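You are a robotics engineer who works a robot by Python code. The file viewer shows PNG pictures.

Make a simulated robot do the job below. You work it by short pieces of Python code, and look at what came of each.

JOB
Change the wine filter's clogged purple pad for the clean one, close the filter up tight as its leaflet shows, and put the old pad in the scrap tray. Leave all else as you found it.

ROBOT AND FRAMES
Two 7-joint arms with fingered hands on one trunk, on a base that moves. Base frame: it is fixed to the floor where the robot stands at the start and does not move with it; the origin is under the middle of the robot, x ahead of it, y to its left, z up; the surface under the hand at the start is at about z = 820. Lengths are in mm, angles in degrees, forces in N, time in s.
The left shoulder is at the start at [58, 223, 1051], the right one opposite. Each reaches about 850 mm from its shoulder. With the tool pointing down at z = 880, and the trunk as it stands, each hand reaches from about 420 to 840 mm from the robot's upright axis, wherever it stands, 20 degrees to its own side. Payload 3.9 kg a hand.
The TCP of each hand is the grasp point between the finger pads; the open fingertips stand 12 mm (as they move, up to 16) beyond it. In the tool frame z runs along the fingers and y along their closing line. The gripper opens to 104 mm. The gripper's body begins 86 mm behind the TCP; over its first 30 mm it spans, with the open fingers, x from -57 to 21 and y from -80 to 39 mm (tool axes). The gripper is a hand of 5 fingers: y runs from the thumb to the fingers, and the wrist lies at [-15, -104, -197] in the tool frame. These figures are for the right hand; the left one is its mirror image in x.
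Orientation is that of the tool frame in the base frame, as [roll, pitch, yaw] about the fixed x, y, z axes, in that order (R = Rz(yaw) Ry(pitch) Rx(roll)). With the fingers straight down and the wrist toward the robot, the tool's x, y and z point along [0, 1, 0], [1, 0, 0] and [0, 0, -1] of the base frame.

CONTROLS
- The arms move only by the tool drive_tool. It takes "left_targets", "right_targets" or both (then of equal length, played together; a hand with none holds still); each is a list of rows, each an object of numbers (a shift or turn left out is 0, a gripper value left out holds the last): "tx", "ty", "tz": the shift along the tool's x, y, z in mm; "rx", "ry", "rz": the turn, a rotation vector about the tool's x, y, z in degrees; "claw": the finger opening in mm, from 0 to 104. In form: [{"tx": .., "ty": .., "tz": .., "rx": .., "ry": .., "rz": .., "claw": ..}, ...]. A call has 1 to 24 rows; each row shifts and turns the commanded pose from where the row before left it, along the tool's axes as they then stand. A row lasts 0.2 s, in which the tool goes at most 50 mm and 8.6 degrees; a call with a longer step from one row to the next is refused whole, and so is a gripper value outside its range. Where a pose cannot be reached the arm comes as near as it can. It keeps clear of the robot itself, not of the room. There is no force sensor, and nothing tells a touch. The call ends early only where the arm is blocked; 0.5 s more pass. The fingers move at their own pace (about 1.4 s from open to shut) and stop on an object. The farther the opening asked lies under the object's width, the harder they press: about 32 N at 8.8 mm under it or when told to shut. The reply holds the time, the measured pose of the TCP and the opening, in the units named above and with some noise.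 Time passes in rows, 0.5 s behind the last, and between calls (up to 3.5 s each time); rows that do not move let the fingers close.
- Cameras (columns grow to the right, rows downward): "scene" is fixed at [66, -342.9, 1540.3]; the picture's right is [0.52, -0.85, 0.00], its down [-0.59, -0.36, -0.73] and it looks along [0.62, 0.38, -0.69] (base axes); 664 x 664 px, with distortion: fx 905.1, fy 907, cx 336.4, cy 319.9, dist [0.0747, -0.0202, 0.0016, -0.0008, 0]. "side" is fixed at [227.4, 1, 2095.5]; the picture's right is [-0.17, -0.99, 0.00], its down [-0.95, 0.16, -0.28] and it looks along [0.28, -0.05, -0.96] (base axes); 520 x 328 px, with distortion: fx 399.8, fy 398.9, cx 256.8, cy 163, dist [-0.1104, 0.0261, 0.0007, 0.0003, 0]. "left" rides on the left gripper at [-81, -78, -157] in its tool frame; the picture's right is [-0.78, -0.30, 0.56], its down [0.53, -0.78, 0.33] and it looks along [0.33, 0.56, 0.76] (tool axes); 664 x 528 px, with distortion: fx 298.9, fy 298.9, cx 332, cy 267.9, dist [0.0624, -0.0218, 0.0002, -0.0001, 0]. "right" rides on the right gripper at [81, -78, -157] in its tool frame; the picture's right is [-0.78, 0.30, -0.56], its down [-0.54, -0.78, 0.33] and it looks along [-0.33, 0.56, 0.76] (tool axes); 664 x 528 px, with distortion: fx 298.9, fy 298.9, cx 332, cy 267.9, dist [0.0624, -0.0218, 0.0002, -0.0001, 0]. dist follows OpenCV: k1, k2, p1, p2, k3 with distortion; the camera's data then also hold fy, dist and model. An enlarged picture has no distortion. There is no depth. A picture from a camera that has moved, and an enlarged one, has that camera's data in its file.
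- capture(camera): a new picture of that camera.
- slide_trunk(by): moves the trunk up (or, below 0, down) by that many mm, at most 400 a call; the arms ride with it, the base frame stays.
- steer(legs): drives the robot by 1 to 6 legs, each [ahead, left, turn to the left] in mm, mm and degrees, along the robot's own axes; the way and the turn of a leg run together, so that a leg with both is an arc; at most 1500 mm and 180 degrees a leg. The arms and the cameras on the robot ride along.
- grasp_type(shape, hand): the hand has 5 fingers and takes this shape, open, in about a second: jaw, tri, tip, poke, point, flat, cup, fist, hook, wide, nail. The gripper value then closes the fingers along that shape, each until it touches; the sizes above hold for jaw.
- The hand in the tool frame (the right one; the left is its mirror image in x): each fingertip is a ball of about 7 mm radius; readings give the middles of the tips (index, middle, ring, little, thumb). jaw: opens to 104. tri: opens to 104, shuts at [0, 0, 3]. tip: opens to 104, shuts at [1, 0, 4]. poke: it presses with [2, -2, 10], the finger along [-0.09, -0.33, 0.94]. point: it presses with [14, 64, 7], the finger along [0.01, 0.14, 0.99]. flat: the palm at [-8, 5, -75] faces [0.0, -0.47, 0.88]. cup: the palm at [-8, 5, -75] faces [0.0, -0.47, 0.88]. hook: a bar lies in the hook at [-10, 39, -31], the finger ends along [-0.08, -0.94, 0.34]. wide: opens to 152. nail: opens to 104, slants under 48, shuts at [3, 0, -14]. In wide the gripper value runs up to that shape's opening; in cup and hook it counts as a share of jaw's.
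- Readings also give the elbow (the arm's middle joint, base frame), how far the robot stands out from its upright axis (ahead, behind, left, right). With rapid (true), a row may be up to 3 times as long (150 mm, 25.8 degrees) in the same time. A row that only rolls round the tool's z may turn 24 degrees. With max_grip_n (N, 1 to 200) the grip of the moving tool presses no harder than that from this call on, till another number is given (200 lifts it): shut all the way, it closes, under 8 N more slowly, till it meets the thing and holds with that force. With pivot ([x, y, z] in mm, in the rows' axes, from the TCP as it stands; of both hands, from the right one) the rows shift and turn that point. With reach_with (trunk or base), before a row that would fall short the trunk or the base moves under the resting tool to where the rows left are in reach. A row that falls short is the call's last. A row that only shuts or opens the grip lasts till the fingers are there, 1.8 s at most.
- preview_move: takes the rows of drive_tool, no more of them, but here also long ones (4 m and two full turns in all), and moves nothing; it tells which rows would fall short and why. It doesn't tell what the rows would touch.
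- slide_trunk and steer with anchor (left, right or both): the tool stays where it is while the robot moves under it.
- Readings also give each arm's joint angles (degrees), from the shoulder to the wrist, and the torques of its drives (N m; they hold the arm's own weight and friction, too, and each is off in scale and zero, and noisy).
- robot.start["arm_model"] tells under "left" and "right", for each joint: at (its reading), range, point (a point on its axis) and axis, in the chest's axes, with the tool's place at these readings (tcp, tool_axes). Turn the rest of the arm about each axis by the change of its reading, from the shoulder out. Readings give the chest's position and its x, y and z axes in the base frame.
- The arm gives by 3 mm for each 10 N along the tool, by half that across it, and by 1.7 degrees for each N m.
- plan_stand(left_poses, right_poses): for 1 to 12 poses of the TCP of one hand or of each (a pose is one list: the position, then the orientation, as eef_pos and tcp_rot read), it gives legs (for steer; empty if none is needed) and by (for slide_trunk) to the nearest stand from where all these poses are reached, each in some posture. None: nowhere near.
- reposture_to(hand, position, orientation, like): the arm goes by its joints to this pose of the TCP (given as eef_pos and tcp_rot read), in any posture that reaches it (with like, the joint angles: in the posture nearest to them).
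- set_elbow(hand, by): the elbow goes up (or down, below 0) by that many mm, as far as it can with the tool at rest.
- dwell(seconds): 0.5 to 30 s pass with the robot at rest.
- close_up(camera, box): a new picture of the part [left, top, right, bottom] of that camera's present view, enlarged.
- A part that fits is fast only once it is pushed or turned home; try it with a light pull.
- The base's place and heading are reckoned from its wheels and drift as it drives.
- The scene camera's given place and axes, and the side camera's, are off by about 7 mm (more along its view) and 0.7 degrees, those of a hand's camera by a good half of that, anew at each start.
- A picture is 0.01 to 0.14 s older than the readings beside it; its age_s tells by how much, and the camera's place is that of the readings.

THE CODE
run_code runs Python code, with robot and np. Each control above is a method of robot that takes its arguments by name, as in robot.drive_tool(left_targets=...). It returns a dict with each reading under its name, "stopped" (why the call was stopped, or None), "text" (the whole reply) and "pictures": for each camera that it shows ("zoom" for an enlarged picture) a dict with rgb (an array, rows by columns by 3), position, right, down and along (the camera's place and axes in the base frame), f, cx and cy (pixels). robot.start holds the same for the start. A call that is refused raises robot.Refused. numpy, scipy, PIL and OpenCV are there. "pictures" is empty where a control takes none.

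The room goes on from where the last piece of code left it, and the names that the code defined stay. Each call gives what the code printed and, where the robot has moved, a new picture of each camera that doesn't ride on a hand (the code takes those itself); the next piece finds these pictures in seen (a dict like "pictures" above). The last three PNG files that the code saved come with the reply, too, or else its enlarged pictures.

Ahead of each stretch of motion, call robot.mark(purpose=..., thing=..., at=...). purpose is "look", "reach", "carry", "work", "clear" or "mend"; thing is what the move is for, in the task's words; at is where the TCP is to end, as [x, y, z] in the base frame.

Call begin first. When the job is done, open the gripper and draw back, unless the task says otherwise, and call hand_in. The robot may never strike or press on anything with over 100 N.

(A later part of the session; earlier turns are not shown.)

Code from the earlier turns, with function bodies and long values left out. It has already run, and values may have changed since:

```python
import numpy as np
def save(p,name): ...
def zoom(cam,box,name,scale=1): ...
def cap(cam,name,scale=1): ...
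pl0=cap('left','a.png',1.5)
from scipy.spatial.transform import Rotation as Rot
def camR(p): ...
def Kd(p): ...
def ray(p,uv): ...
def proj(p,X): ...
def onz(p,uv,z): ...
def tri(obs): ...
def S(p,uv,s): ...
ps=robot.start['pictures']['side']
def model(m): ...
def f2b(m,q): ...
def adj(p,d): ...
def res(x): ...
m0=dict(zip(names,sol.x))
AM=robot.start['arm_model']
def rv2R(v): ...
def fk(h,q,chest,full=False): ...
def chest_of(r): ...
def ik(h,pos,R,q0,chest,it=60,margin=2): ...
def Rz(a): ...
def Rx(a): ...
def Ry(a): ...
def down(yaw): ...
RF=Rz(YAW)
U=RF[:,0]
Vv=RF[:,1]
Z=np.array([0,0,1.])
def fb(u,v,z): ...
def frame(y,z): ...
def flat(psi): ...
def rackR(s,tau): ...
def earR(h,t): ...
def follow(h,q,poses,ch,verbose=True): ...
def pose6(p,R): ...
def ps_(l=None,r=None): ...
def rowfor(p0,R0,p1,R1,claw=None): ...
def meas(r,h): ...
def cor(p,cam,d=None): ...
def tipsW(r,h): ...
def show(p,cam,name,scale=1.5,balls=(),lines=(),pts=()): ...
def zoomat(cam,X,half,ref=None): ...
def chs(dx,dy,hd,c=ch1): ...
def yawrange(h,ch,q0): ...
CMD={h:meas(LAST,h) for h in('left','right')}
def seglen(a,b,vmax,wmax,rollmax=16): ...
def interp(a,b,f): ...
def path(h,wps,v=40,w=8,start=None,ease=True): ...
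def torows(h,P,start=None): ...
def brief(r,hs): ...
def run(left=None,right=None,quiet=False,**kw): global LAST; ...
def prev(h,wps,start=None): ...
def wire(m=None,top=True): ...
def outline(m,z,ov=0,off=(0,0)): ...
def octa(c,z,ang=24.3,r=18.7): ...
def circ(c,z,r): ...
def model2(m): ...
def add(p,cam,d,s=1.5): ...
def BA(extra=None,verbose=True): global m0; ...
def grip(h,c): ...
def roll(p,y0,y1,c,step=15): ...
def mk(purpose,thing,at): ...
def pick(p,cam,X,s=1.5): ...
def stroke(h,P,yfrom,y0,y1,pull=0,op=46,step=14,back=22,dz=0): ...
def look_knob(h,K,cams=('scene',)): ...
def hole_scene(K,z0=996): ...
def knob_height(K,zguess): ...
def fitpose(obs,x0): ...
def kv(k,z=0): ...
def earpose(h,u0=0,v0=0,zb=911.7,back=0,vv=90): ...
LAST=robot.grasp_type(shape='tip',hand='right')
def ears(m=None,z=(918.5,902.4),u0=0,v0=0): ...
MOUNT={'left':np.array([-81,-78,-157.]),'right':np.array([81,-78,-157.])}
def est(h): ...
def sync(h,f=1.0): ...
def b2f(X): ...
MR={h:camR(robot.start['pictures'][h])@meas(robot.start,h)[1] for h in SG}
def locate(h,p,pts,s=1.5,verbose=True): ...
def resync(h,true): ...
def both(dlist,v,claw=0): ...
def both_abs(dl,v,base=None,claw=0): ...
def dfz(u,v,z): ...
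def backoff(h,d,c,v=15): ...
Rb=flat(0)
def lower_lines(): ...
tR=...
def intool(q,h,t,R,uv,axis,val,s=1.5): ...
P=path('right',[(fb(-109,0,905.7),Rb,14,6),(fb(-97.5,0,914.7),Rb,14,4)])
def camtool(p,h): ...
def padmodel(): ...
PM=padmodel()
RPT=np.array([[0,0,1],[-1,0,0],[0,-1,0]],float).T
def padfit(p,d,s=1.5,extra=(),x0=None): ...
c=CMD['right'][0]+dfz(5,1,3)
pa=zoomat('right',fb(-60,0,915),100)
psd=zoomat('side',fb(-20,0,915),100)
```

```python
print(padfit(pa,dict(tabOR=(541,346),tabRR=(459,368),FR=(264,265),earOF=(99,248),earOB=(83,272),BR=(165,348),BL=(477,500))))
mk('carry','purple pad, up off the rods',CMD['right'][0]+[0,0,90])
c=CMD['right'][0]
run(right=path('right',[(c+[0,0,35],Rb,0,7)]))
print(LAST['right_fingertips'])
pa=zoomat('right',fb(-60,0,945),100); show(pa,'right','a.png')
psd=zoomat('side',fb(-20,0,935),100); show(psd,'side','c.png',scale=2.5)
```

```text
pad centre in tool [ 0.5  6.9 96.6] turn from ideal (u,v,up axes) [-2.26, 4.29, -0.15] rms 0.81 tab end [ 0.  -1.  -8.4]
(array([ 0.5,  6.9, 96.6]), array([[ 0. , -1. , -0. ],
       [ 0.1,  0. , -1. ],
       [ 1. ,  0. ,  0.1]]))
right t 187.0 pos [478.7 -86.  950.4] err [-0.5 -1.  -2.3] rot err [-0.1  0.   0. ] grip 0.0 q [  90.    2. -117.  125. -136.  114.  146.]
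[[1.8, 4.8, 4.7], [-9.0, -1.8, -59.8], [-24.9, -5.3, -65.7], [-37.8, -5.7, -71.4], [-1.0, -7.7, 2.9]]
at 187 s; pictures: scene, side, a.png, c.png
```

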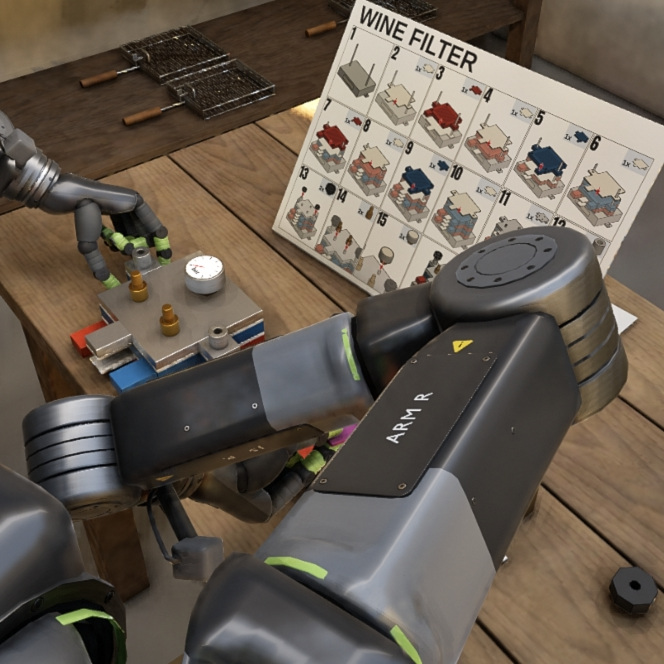

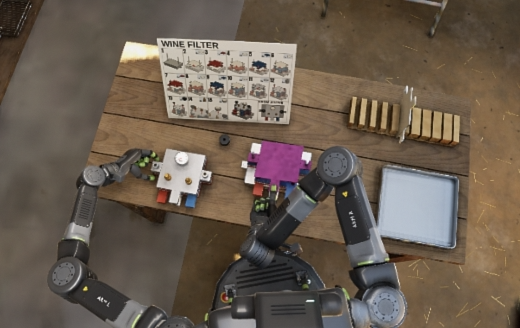

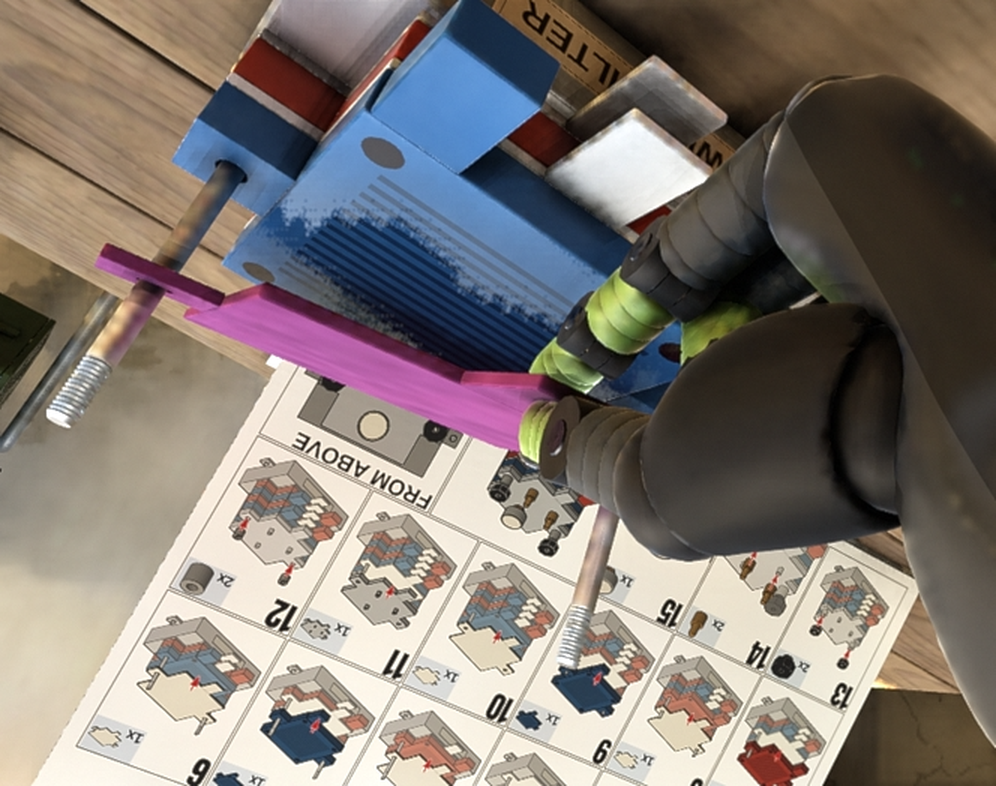

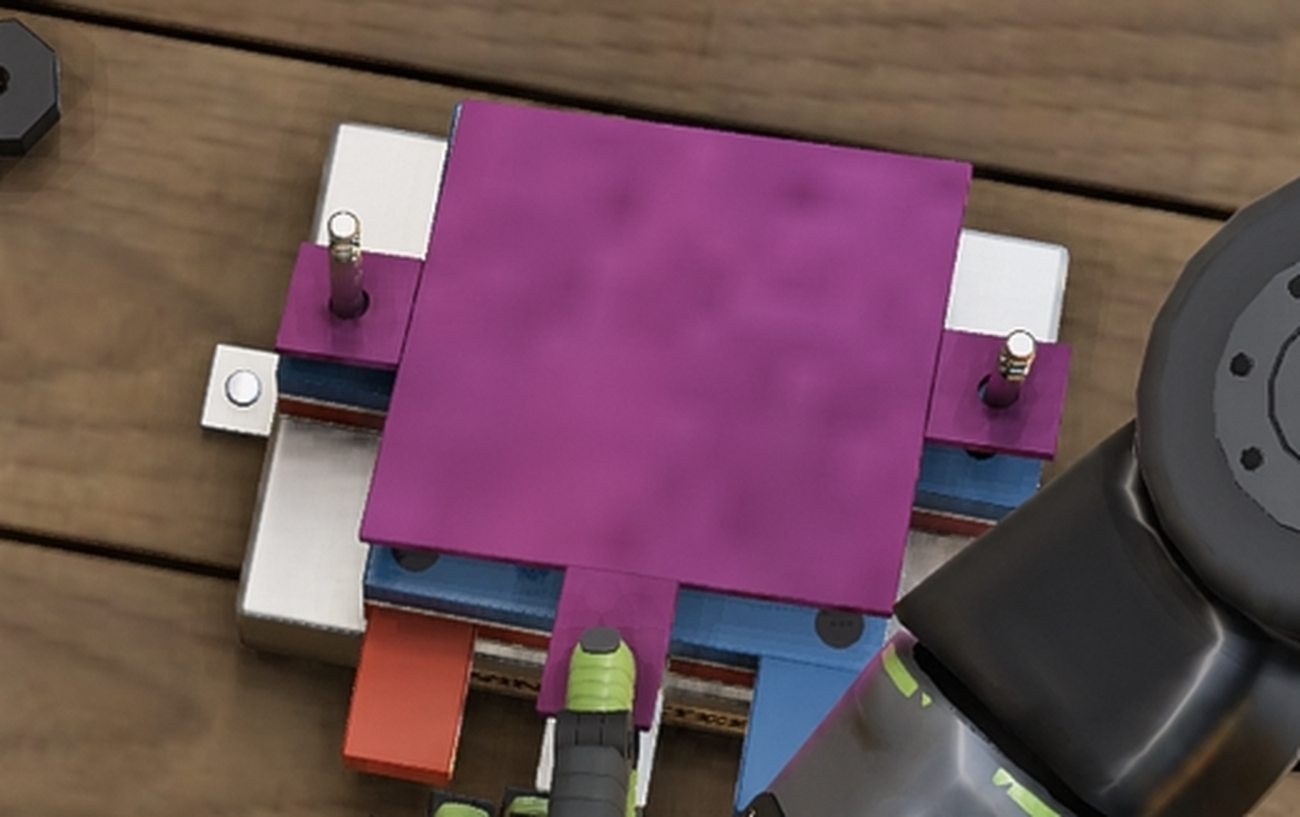

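```python
Pp,Rp=padfit(pa,dict(tabOR=(545,388),tabRR=(461,383),FR=(259,297),earOF=(103,255),earOB=(96,268),BR=(185,317),earRoot=(222,303)))
t,R=est('right')
for k in('tabOR','holeL','holeR','BL','BR'): print(k,b2f(t+R@(Pp+Rp@PM[k])))
pb=zoomat('right',t,25); show(pb,'right','b.png')
```

```text
pad centre in tool [ 1.4 20.8 91.9] turn from ideal (u,v,up axes) [-7.54, 13.85, -0.87] rms 1.2 tab end [ -1.8  -4.2 -10.3]
tabOR [-102.7  -10.6  956.4]
holeL [ -0.6  80.6 918.7]
holeR [ -0.5 -81.6 940.5]
BL [ 62.9  62.3 905.3]
BR [ 63.  -67.3 922.8]
at 187 s; pictures: b.png
```

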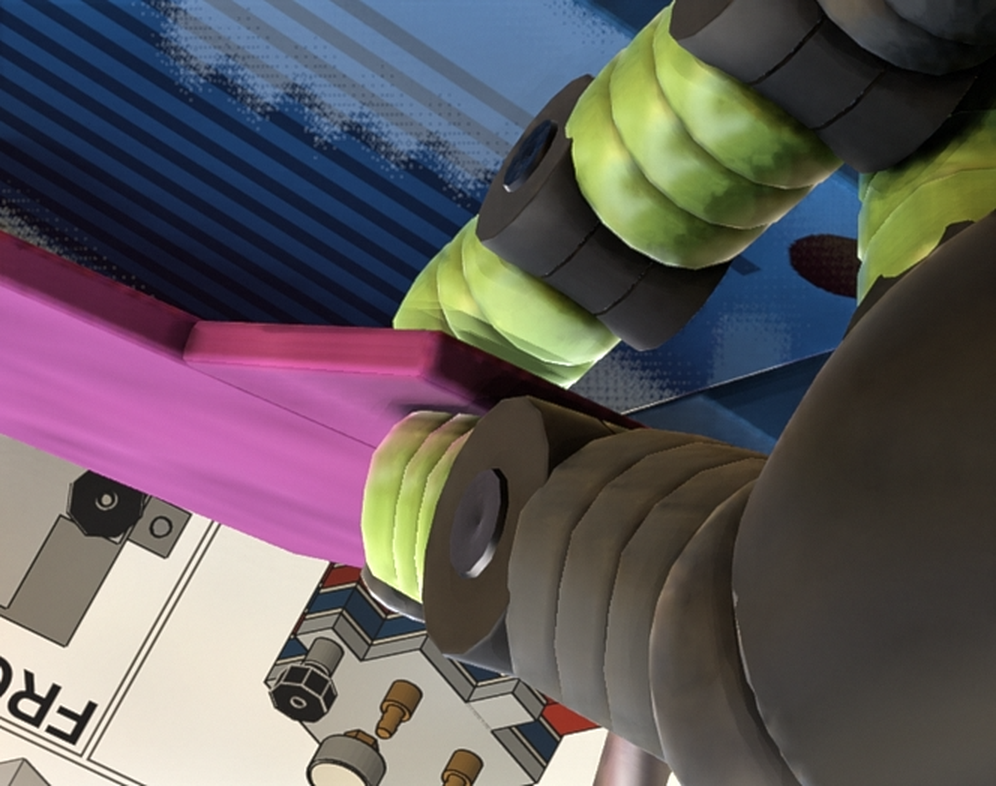

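```python
def tabR(psi=0,pitch=0,roll_=0):
    """thumb on top; heading psi, nose up by pitch, then roll about the pad's u axis (left side up if >0)"""
    return RF@Rx(roll_)@Rz(psi)@Ry(-pitch)@RF.T@flat(0)
ch=chest_of(LAST); q0=np.array(LAST['right_joint angles']); print(ch[0],q0)
lo,hi=np.array(AM['right']['range']).T
rng=np.random.default_rng(0)
def best(p,R,ch,n=14,near=None):
    out=[]
    for i in range(n):
        qs=lo+(hi-lo)*rng.random(7) if near is None else np.clip(near+rng.normal(0,25,7)*(i>0),lo,hi)
        q,e=ik('right',p,R,qs,ch,it=50,margin=4)
        if e<3e-3: out.append((np.minimum(q-lo,hi-q).min(),q))
    if not out: return None
    m,q=max(out,key=lambda x:x[0]); return round(m),q.round(),fk('right',q,ch,True)[2][3].round()
for back in(0,120):
  c_=(ch[0]-[back,0,0],ch[1])
  for psi in(-30,0,25):
    for z in(910,995):
        print(back,psi,z,best(fb(-95,0,z),tabR(psi,20),c_,near=q0),'| any',best(fb(-95,0,z),tabR(psi,20),c_))
```

```text
[  84.3  -21.1 1191.4] [  90.2    1.8 -117.4  124.7 -136.1  113.8  146.4]
0 -30 910 None | any (5, array([   4.,  -18.,  -48.,   89.,  -86., -101., -102.]), array([ 147., -126.,  886.]))
0 -30 995 None | any (4, array([  12.,  -18.,  -53.,   99.,  -84., -111., -116.]), array([ 189., -127.,  892.]))
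0 0 910 None | any (10, array([  18.,   11.,  -76.,  112.,  -56., -105., -101.]), array([ 220., -286.,  881.]))
0 0 995 None | any (5, array([ 20.,   6., -71., 123., 121., 110.,  62.]), array([ 232., -258.,  883.]))
0 25 910 None | any (18, array([  8.,  26., -68., 126., 128.,  74.,  71.]), array([ 164., -373.,  893.]))
0 25 995 None | any (6, array([ 19.,  24., -71., 138., 137.,  89.,  61.]), array([ 219., -362.,  902.]))
120 -30 910 (6, array([  84.,  -17., -134.,   68., -126.,  108.,  146.]), array([ 306., -132., 1137.])) | any (7, array([  33.,  -13.,  -56.,   68.,  -54., -108.,  -91.]), array([ 177., -156.,  928.]))
120 -30 995 (6, array([ 100.,  -17., -132.,   79., -114.,  109.,  147.]), array([ 310., -134., 1221.])) | any (4, array([  34.,  -16.,  -49.,   79.,  -63., -111., -107.]), array([ 179., -141.,  935.]))
120 0 910 (11, array([  88.,   -5., -136.,   97., -152.,  103.,  145.]), array([ 325., -202., 1155.])) | any (21, array([ 13.,  -2., -48.,  97., 120.,  76.,  68.]), array([  80., -216.,  874.]))
120 0 995 (12, array([ 102.,   -4., -132.,  108., -143.,  103.,  145.]), array([ 325., -206., 1236.])) | any (13, array([ 103.,   -5., -133.,  108., -141.,  102.,  146.]), array([ 323., -200., 1243.]))
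120 25 910 None | any (33, array([  14.,   18.,  -51.,  111.,  -38.,  -59., -118.]), array([  81., -330.,  885.]))
120 25 995 None | any (22, array([ 56.,  30., -87., 122., -17., -87., -94.]), array([ 241., -391., 1022.]))
at 187 s; pictures: none, as the robot has not moved
```

```python
c=CMD['right'][0]
run(right=[(c,Rb,0)]+path('right',[(c+dfz(1.5,0,25),Rb,0,6)]),max_grip_n=32)
print(LAST['right_fingertips'])
pa=zoomat('right',fb(-60,0,965),100); show(pa,'right','a.png')
psd=zoomat('side',fb(-20,0,955),100); show(psd,'side','c.png',scale=2.5)
```

```text
right t 188.7 pos [476.  -85.  977.2] err [-4.6  0.6 -0.5] rot err [-0.1  0.  -0.1] grip 0.0 q [  96.    1. -116.  127. -130.  113.  148.]
[[1.0, 5.8, 4.6], [-9.0, -1.8, -59.8], [-25.4, -4.6, -65.7], [-37.8, -5.7, -71.4], [-0.9, -5.7, 2.1]]
at 189 s; pictures: scene, side, a.png, c.png
```

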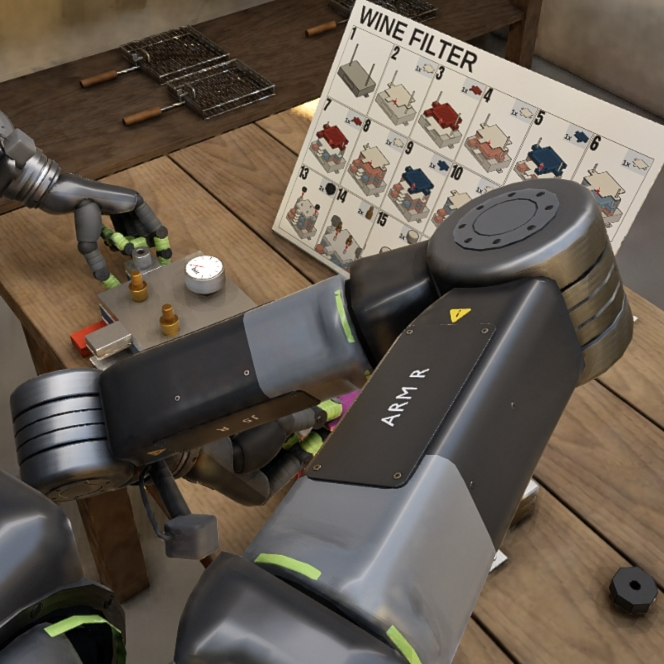

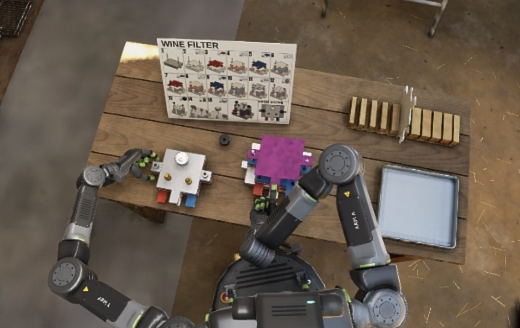

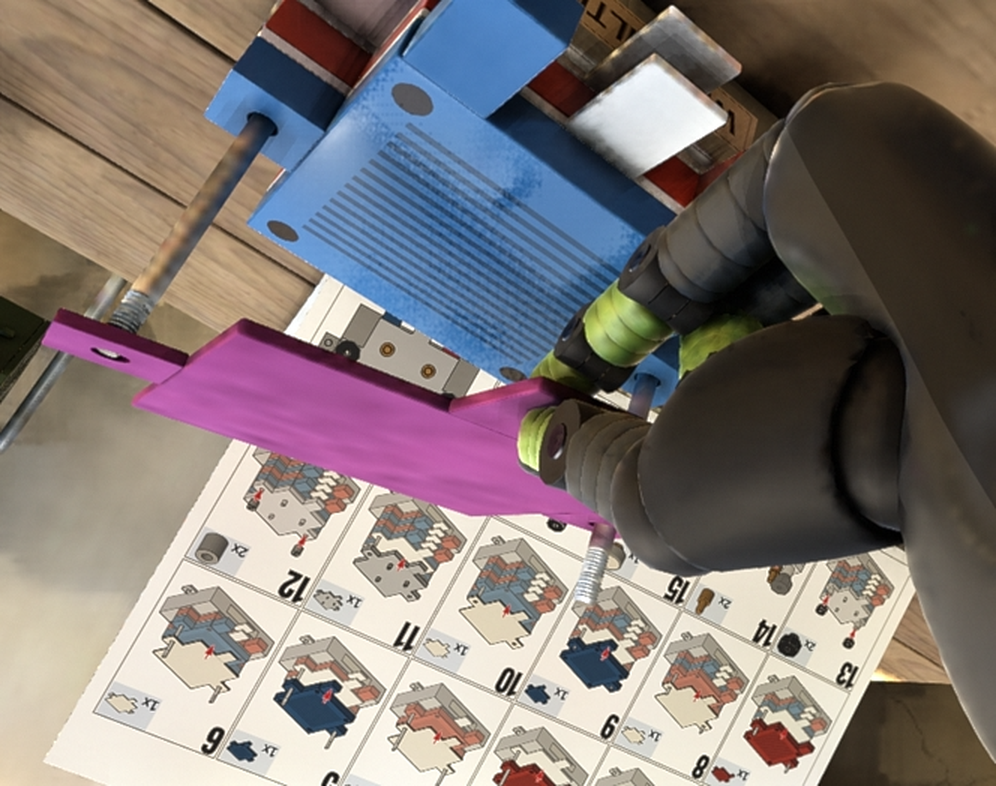

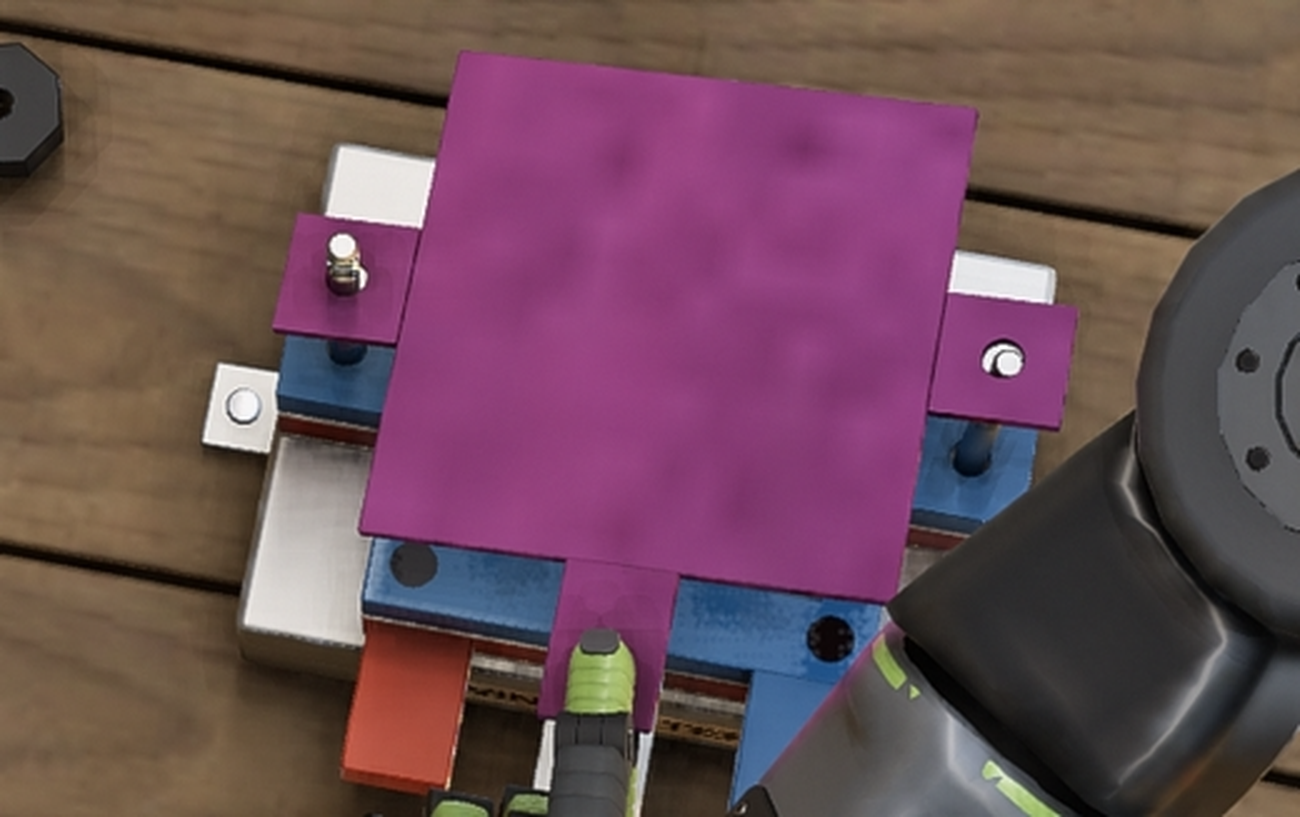

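```python
Pp,Rp=padfit(pa,dict(tabOR=(538,390),tabRR=(450,411),FR=(238,332),earOF=(54,321),earOB=(43,345),BR=(133,404),earRoot=(184,366),BL=(489,516),holeR=(110,355),holeL=(599,527)))
c=CMD['right'][0]
run(right=path('right',[(c+dfz(0,0,48),Rb,0,8)]))
pa=zoomat('right',fb(-60,0,1015),100); show(pa,'right','a.png')
prk=robot.close_up(camera='side',box=[340,75,470,157])['pictures']['zoom']; show(prk,'side','b.png',scale=2.5)
prk2=robot.close_up(camera='left',box=[560,0,664,83])['pictures']['zoom']; show(prk2,'left','c.png',scale=1.5)
```

```text
pad centre in tool [ 0.1  6.6 93.6] turn from ideal (u,v,up axes) [-9.42, 4.61, 0.06] rms 2.46 tab end [ -0.5  -1.8 -11.2]
right t 190.3 pos [ 478.   -86.3 1024.4] err [-2.6 -0.7 -1.3] rot err [-0.2 -0.   0.1] grip 0.0 q [ 106.    1. -112.  129. -121.  110.  148.]
at 190 s; pictures: scene, side, a.png, b.png, c.png
```

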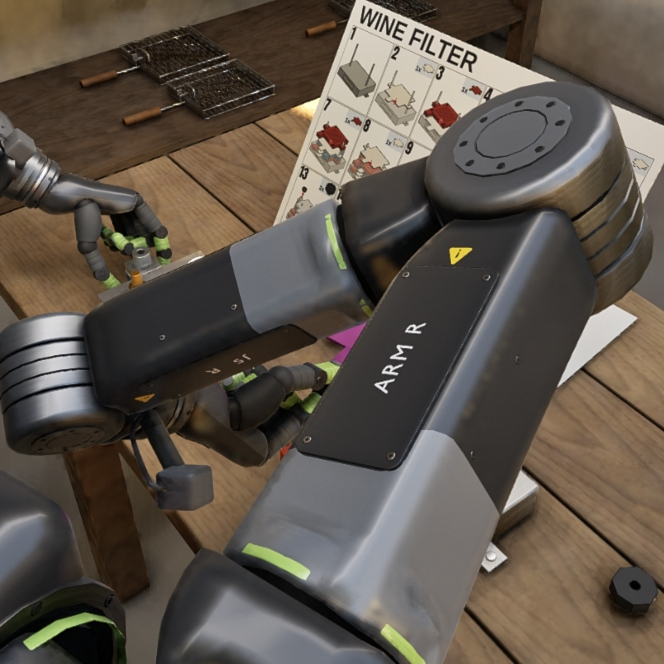

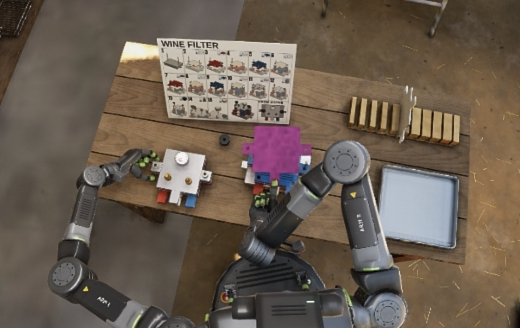

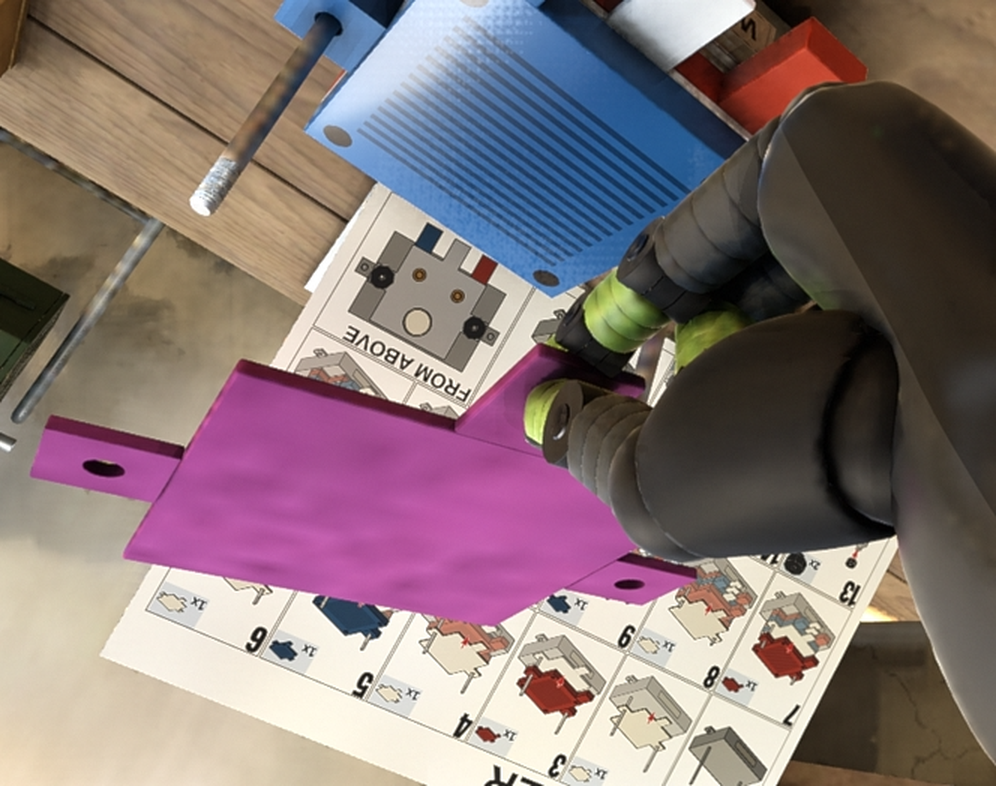

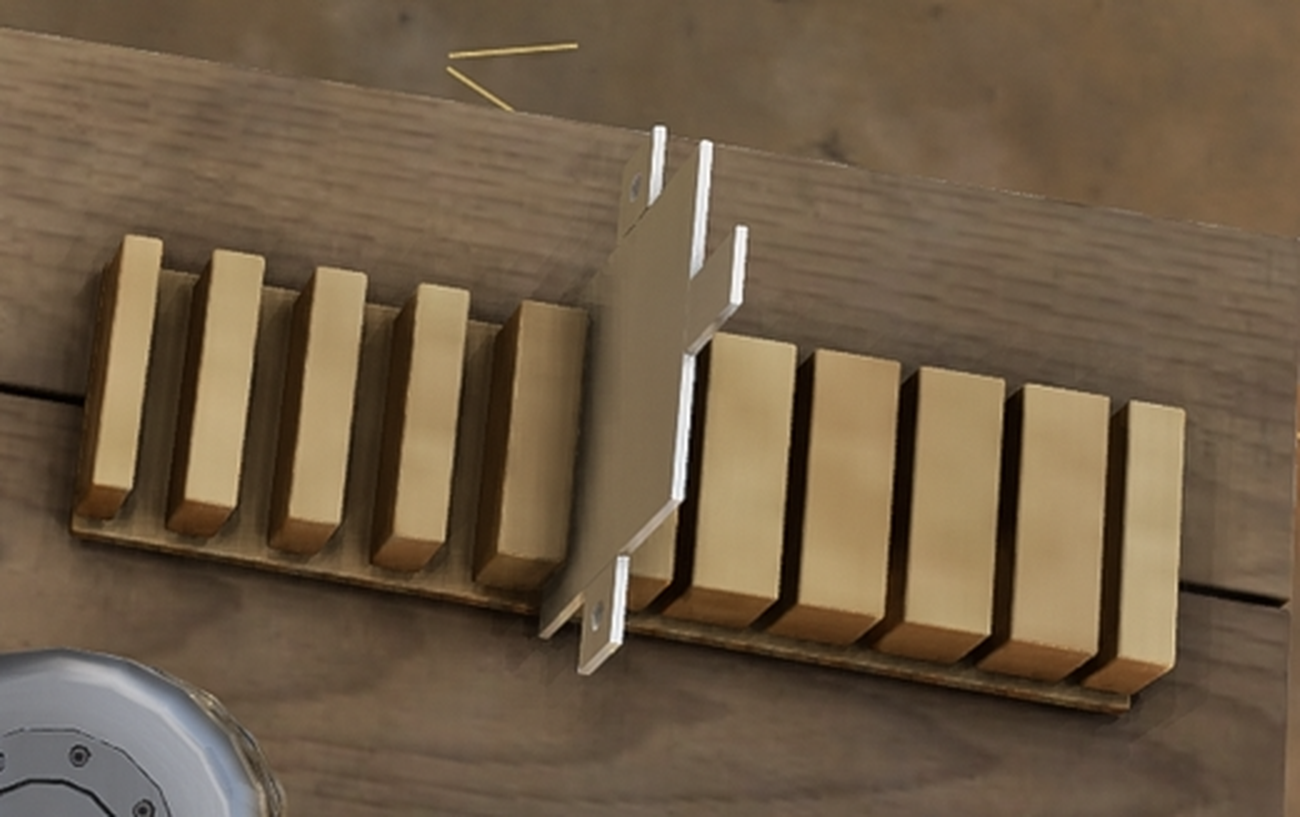

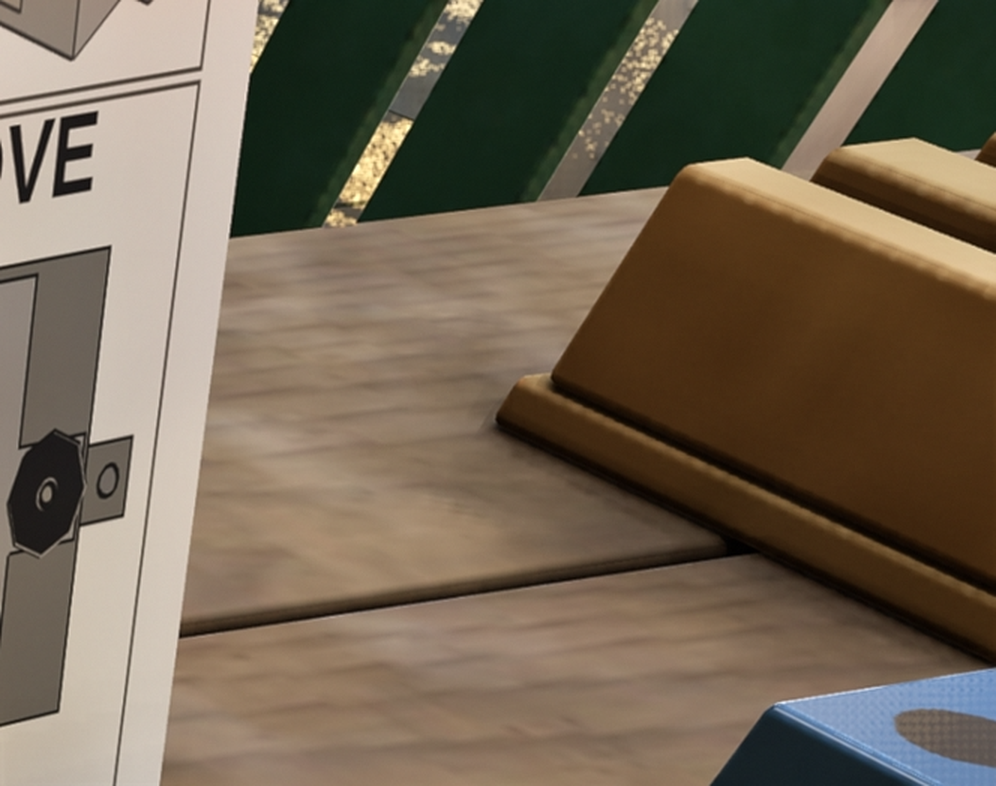

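```python
Pp,Rp=padfit(pa,dict(tabOR=(533,358),tabRR=(456,431),FR=(235,373),earRoot=(181,461),earOF=(43,428),earOB=(31,477),earRB=(157,501),BR=(124,558),BL=(498,626),holeR=(104,468),holeL=(629,584),LearOB=(643,604),LearOF=(697,577)))
qs=cor(prk,'side'); ql=cor(prk2,'left')
for n,u1,u2 in(('D0 back left',(125,236),(686,165)),('D0 back right',(162,238),(747,158)),('D1 back left',(214,249),(835,149)),('base back left',(103,264),(521,378))):
    X,er=tri([S(qs,u1,2.5),S(ql,u2,1.5)]); print(n,b2f(X),er)
zd=866
for n,uv in dict(D0bl=(125,236),D0br=(162,238),D0fl=(92,485),D0fr=(131,490),D1bl=(214,249),D1fl=(184,499),D1fr=(236,508),D2fl=(287,516),D3fl=(392,534),D4fl=(497,554),D4fr=(563,562),D4br=(589,310),D6fl=(693,587),D6fr=(779,600),D7fl=(799,604),D10fr=(1175,666),D10br=(1186,409)).items(): print(n,b2f(onz(*S(qs,uv,2.5),zd)))
# clean pad: left face towards the camera
obs=[S(qs,uv,2.5)+(PM[k],) for k,uv in dict(tabOL=(736,227),tabOR=(730,304),tabRL=(689,277),tabRR=(684,354),FL=(701,141),FR=(670,499),earRoot=(617,557),earOF=(610,644),earOB=(578,672),BR=(539,637),holeR=(597,616),holeL=(635,188),LearOF=(654,127)).items()]
R0=RF@np.array([[0,0,-1],[1,0,0],[0,-1,0]],float).T; print(np.linalg.det(R0))
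R0=np.array([-Z,U,np.cross(-Z,U)]).T
Pc,Rc,er=fitpose(obs,np.r_[fb(250,-380,893),Rot.from_matrix(R0).as_rotvec()]); print(b2f(Pc),(RF.T@Rc).round(3).tolist(),er,'tab end',b2f(Pc+Rc@[-105.2,0,0]))
```

```text
pad centre in tool [-13.1 -14.8  93.1] turn from ideal (u,v,up axes) [-11.96, -12.26, 6.2] rms 0.9 tab end [ 0.5  6.2 -9.1]
D0 back left [ 297.9 -209.8  857.1] [0.5, 0.5]
D0 back right [ 298.7 -223.3  857.2] [0.2, 0.2]
D1 back left [ 298.  -242.1  857.1] [0.0, 0.0]
base back left [ 301.8 -208.4  825.3] [0.5, 0.5]
D0bl [ 292.7 -208.5  866. ]
D0br [ 294.3 -221.7  866. ]
D0fl [ 195.1 -208.3  866. ]
D0fr [ 195.7 -221.9  866. ]
D1bl [ 293.3 -240.4  866. ]
D1fl [ 195.7 -240.6  866. ]
D1fr [ 195.6 -258.9  866. ]
D2fl [ 195.8 -276.7  866. ]
D3fl [ 195.7 -313.5  866. ]
D4fl [ 194.8 -350.2  866. ]
D4fr [ 196.  -373.1  866. ]
D4br [ 293.6 -374.1  866. ]
D6fl [ 194.9 -418.2  866. ]
D6fr [ 195.4 -447.9  866. ]
D7fl [ 195.2 -454.9  866. ]
D10fr [ 195.7 -583.9  866. ]
D10br [ 293.3 -583.9  866. ]
1.0
[ 248.9 -378.6  891.1] [[-0.002, 1.0, -0.001], [0.0, -0.001, -1.0], [-1.0, -0.002, -0.0]] 0.4552974348603256 tab end [ 249.2 -378.6  996.3]
at 190 s; pictures: none, as the robot has not moved
```

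```python
zd=857
for n,uv in dict(D2fr=(339,525),D3fl=(392,534),D2br=(366,272),D3bl=(420,284)).items(): print(n,b2f(onz(*S(qs,uv,2.5),zd)))
q1=cor(ps,'side'); print('leaf TL',b2f(tri([(q1,(157,38)),S(cor(pl0,'left'),(219,172),1.5)])[0]),'BR',b2f(onz(q1,(290,124),820)),'BL',b2f(onz(q1,(167,117),820)))
zTL=tri([(q1,(157,38)),S(cor(pl0,'left'),(219,172),1.5)])[0][2]; print('TR',b2f(onz(q1,(296.5,44),zTL)))
def padpts(t,R,Pp,Rp): return b2f(t+(Pp+np.array([PM[k] for k in('FL','FR','LearOF','LearOB','earOF','earOB','BL','BR')])@Rp.T)@R.T)
def mkpath(p0,R0,p1,R1,via):
    return [(fb(*x),interp((Z,R0),(Z,R1),f)[1]) for x,f in via]+[(p1,R1)]
Rk=rackR(-1,0)
WK=mkpath(None,Rb,fb(249,-300,1055),Rk,[((-70,-60,1060),.08),((10,-170,1090),.35),((130,-260,1085),.7)])
for w in WK:
    X=padpts(w[0],w[1],Pp,Rp); print(X.min(0),X.max(0))
prev('right',WK+[(fb(249,-300,990),Rk)])
follow('right',LAST['right_joint angles'],[(str(i),)+w for i,w in enumerate(WK)],chest_of(LAST));
```

```text
D2fr [ 199.8 -297.1  857. ]
D3fl [ 199.7 -315.7  857. ]
D2br [ 298.9 -296.9  857. ]
D3bl [ 297.6 -316.4  857. ]
leaf TL [ 265.3  422.5 1085.4] BR [172.1 -13.9 820. ] BL [121.5 412.2 820. ]
TR [ 317.5    9.2 1085.4]
[ -54.3 -131.7 1033.9] [  98.7   57.6 1094.2]
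[  -6.1 -200.8 1004.4] [ 176.8  -47.7 1104.3]
[  63.1 -260.2  935.2] [ 257.2 -172.2 1077.1]
[ 139.2 -312.4  892.9] [ 332.7 -258.1 1031. ]
every row is in reach
right fingertips at the last pose, as now bent (base frame): [[690.0, -495.0, 984.0], [684.0, -481.0, 1048.0], [670.0, -474.0, 1054.0], [659.0, -468.0, 1060.0], [691.0, -485.0, 988.0]]
   0 [ 114.   19. -110.  141. -117.  102.  133.] err 0.000 worst 0.000 elbow [ 414. -333. 1305.] wrist [ 306.  -78. 1182.]
   1 [ 133.   57. -119.  135.  -99.   84.   63.] err 0.000 worst 0.018 elbow [ 272. -507. 1312.] wrist [ 386. -230. 1265.]
   2 [ 130.   54. -125.   95.  -86.   95.   -9.] err 0.000 worst 0.000 elbow [ 290. -497. 1310.] wrist [ 552. -345. 1295.]
   3 [ 108.   25. -130.   33.  -89.   99.  -71.] err 0.000 worst 0.000 elbow [ 414. -370. 1263.] wrist [ 717. -383. 1252.]
at 190 s; pictures: scene, side
```

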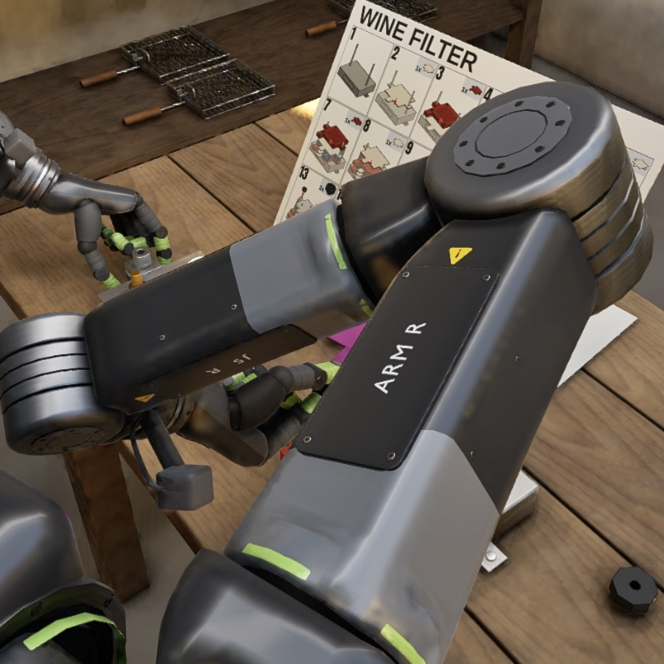

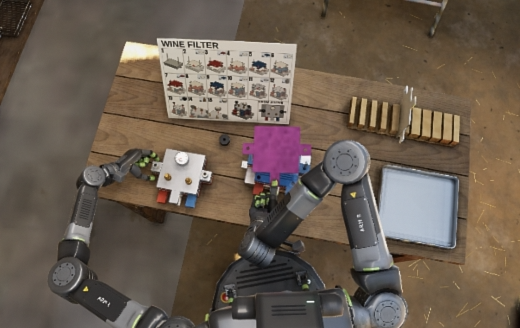

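```python
Rup=np.array([-Z,U,np.cross(-Z,U)]).T
Rk2=Rup@Rp.T; pk_=fb(249,-306.5,958)-Rk2@Pp; print(b2f(pk_),np.degrees(Rot.from_matrix(RF.T@Rk2@Rk.T@RF).as_rotvec()))
Rk2=interp((Z,Rk),(Z,Rk2),1)[1]
WK=mkpath(None,Rb,pk_,Rk2,[((-70,-60,1060),.08),((10,-170,1090),.35),((130,-260,1085),.7)])
r=robot.preview_move(right_targets=torows('right',[w+(None,) for w in WK+[(pk_-[0,0,68],Rk2)]])); print(r['text'])
```

```text
[ 247.3 -310.5 1053. ] [  9.1 -18.  166.9]
right hand would fall short: row 4, 5 (row 4: the arm is stretched; short by 18.0 mm and 5.0 degrees; the last pose is in reach with the trunk moved by -150.0 mm; with reach_with the robot looks for a place from which the rows are in reach)
right fingertips at the last pose, as now bent (base frame): [[691.0, -486.0, 981.0], [693.0, -516.0, 1040.0], [706.0, -527.0, 1044.0], [715.0, -536.0, 1047.0], [687.0, -497.0, 983.0]]
at 190 s; pictures: scene, side
```

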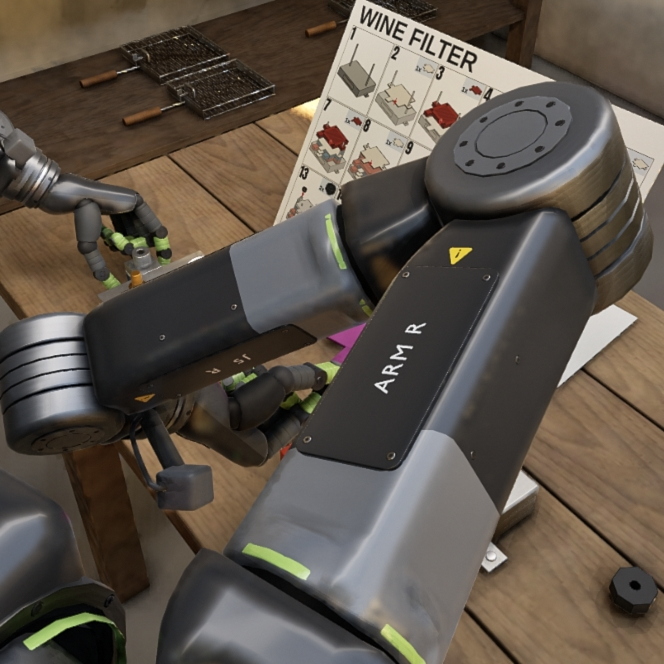

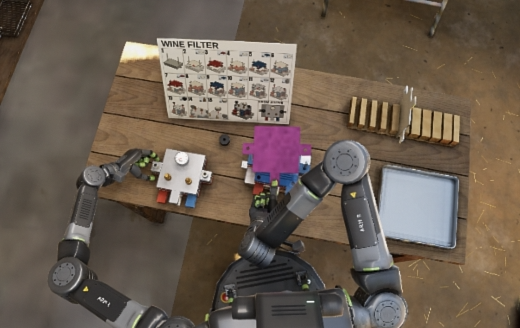

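```python
Rup=np.array([-Z,-U,Vv]).T
Rk2=Rup@Rp.T; pk_=fb(249,-304.7,958)-Rk2@Pp; print(b2f(pk_),np.degrees(Rot.from_matrix(RF.T@Rk2@Rk.T@RF).as_rotvec()))
WK=mkpath(None,Rb,pk_,Rk2,[((-70,-60,1060),.08),((10,-170,1090),.35),((130,-260,1085),.7)])
r=robot.preview_move(right_targets=torows('right',[w+(None,) for w in WK+[(pk_-[0,0,68],Rk2)]])); print(r['text'])
if 'every row is in reach' in r['text']:
    mk('carry','purple pad, to a free slot of the rack',pk_-[0,0,67])
    run(right=path('right',[w+(0,) for w in WK],v=36,w=7.5))
    print(LAST['right_fingertips'])
    pa=robot.capture(camera='right')['pictures']['right']; show(pa,'right','a.png')
    psd=zoomat('side',fb(249,-320,930),130); show(psd,'side','c.png',scale=2.5)
```

```text
[ 250.7 -300.7 1053. ] [-12.3  -6.2 -12. ]
every row is in reach
right fingertips at the last pose, as now bent (base frame): [[689.0, -497.0, 981.0], [687.0, -467.0, 1040.0], [674.0, -456.0, 1043.0], [665.0, -447.0, 1047.0], [693.0, -487.0, 983.0]]
right t 194.7 pos [ 693.9 -487.5 1052.5] err [-1.7 -0.  -0.5] rot err [-0.1 -0.3 -0.4] grip 0.0 q [ 102.   19. -130.   26.  -98.  106.  -58.]
[[1.0, 8.7, 4.7], [-9.0, -1.8, -59.8], [-25.4, -4.6, -65.7], [-37.8, -5.7, -71.4], [-0.9, -2.1, 0.9]]
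at 195 s; pictures: scene, side, a.png, c.png
```

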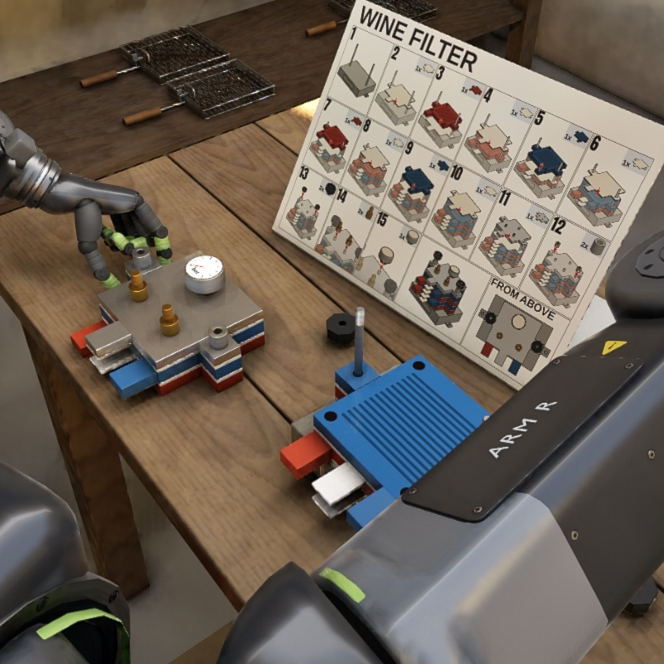

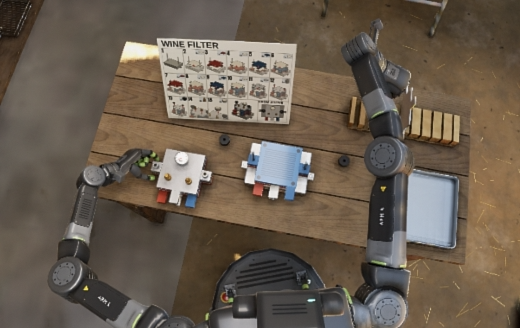

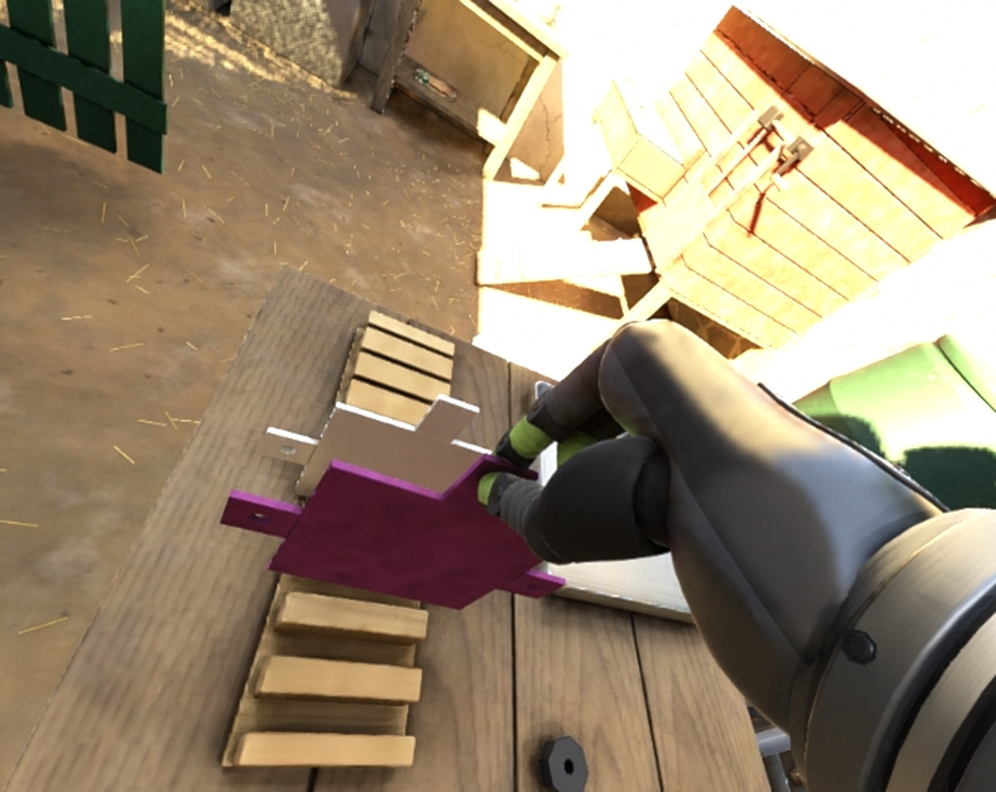

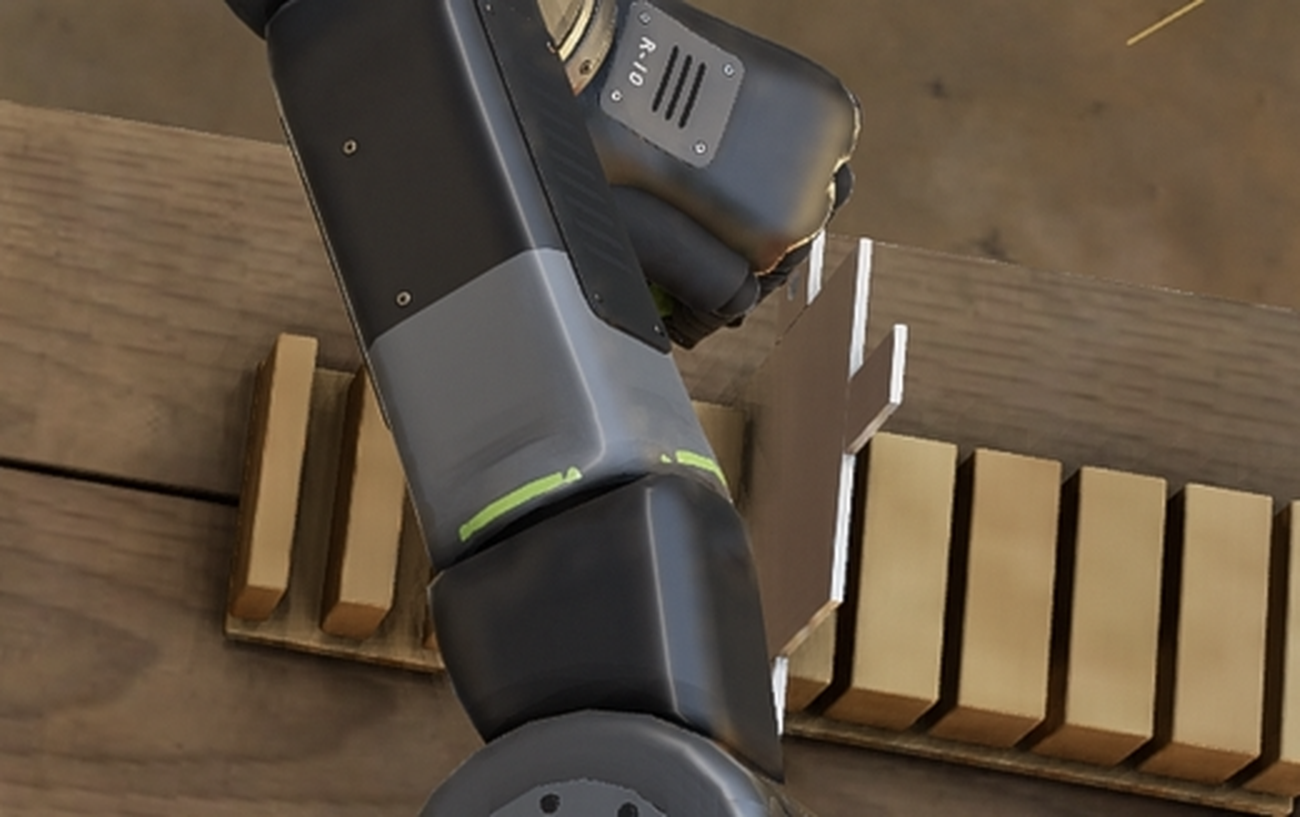

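```python
pz=robot.close_up(camera='right',box=[130,250,450,528])['pictures']['zoom']; show(pz,'right','a.png',scale=2)
```

```text
at 195 s; pictures: a.png
```

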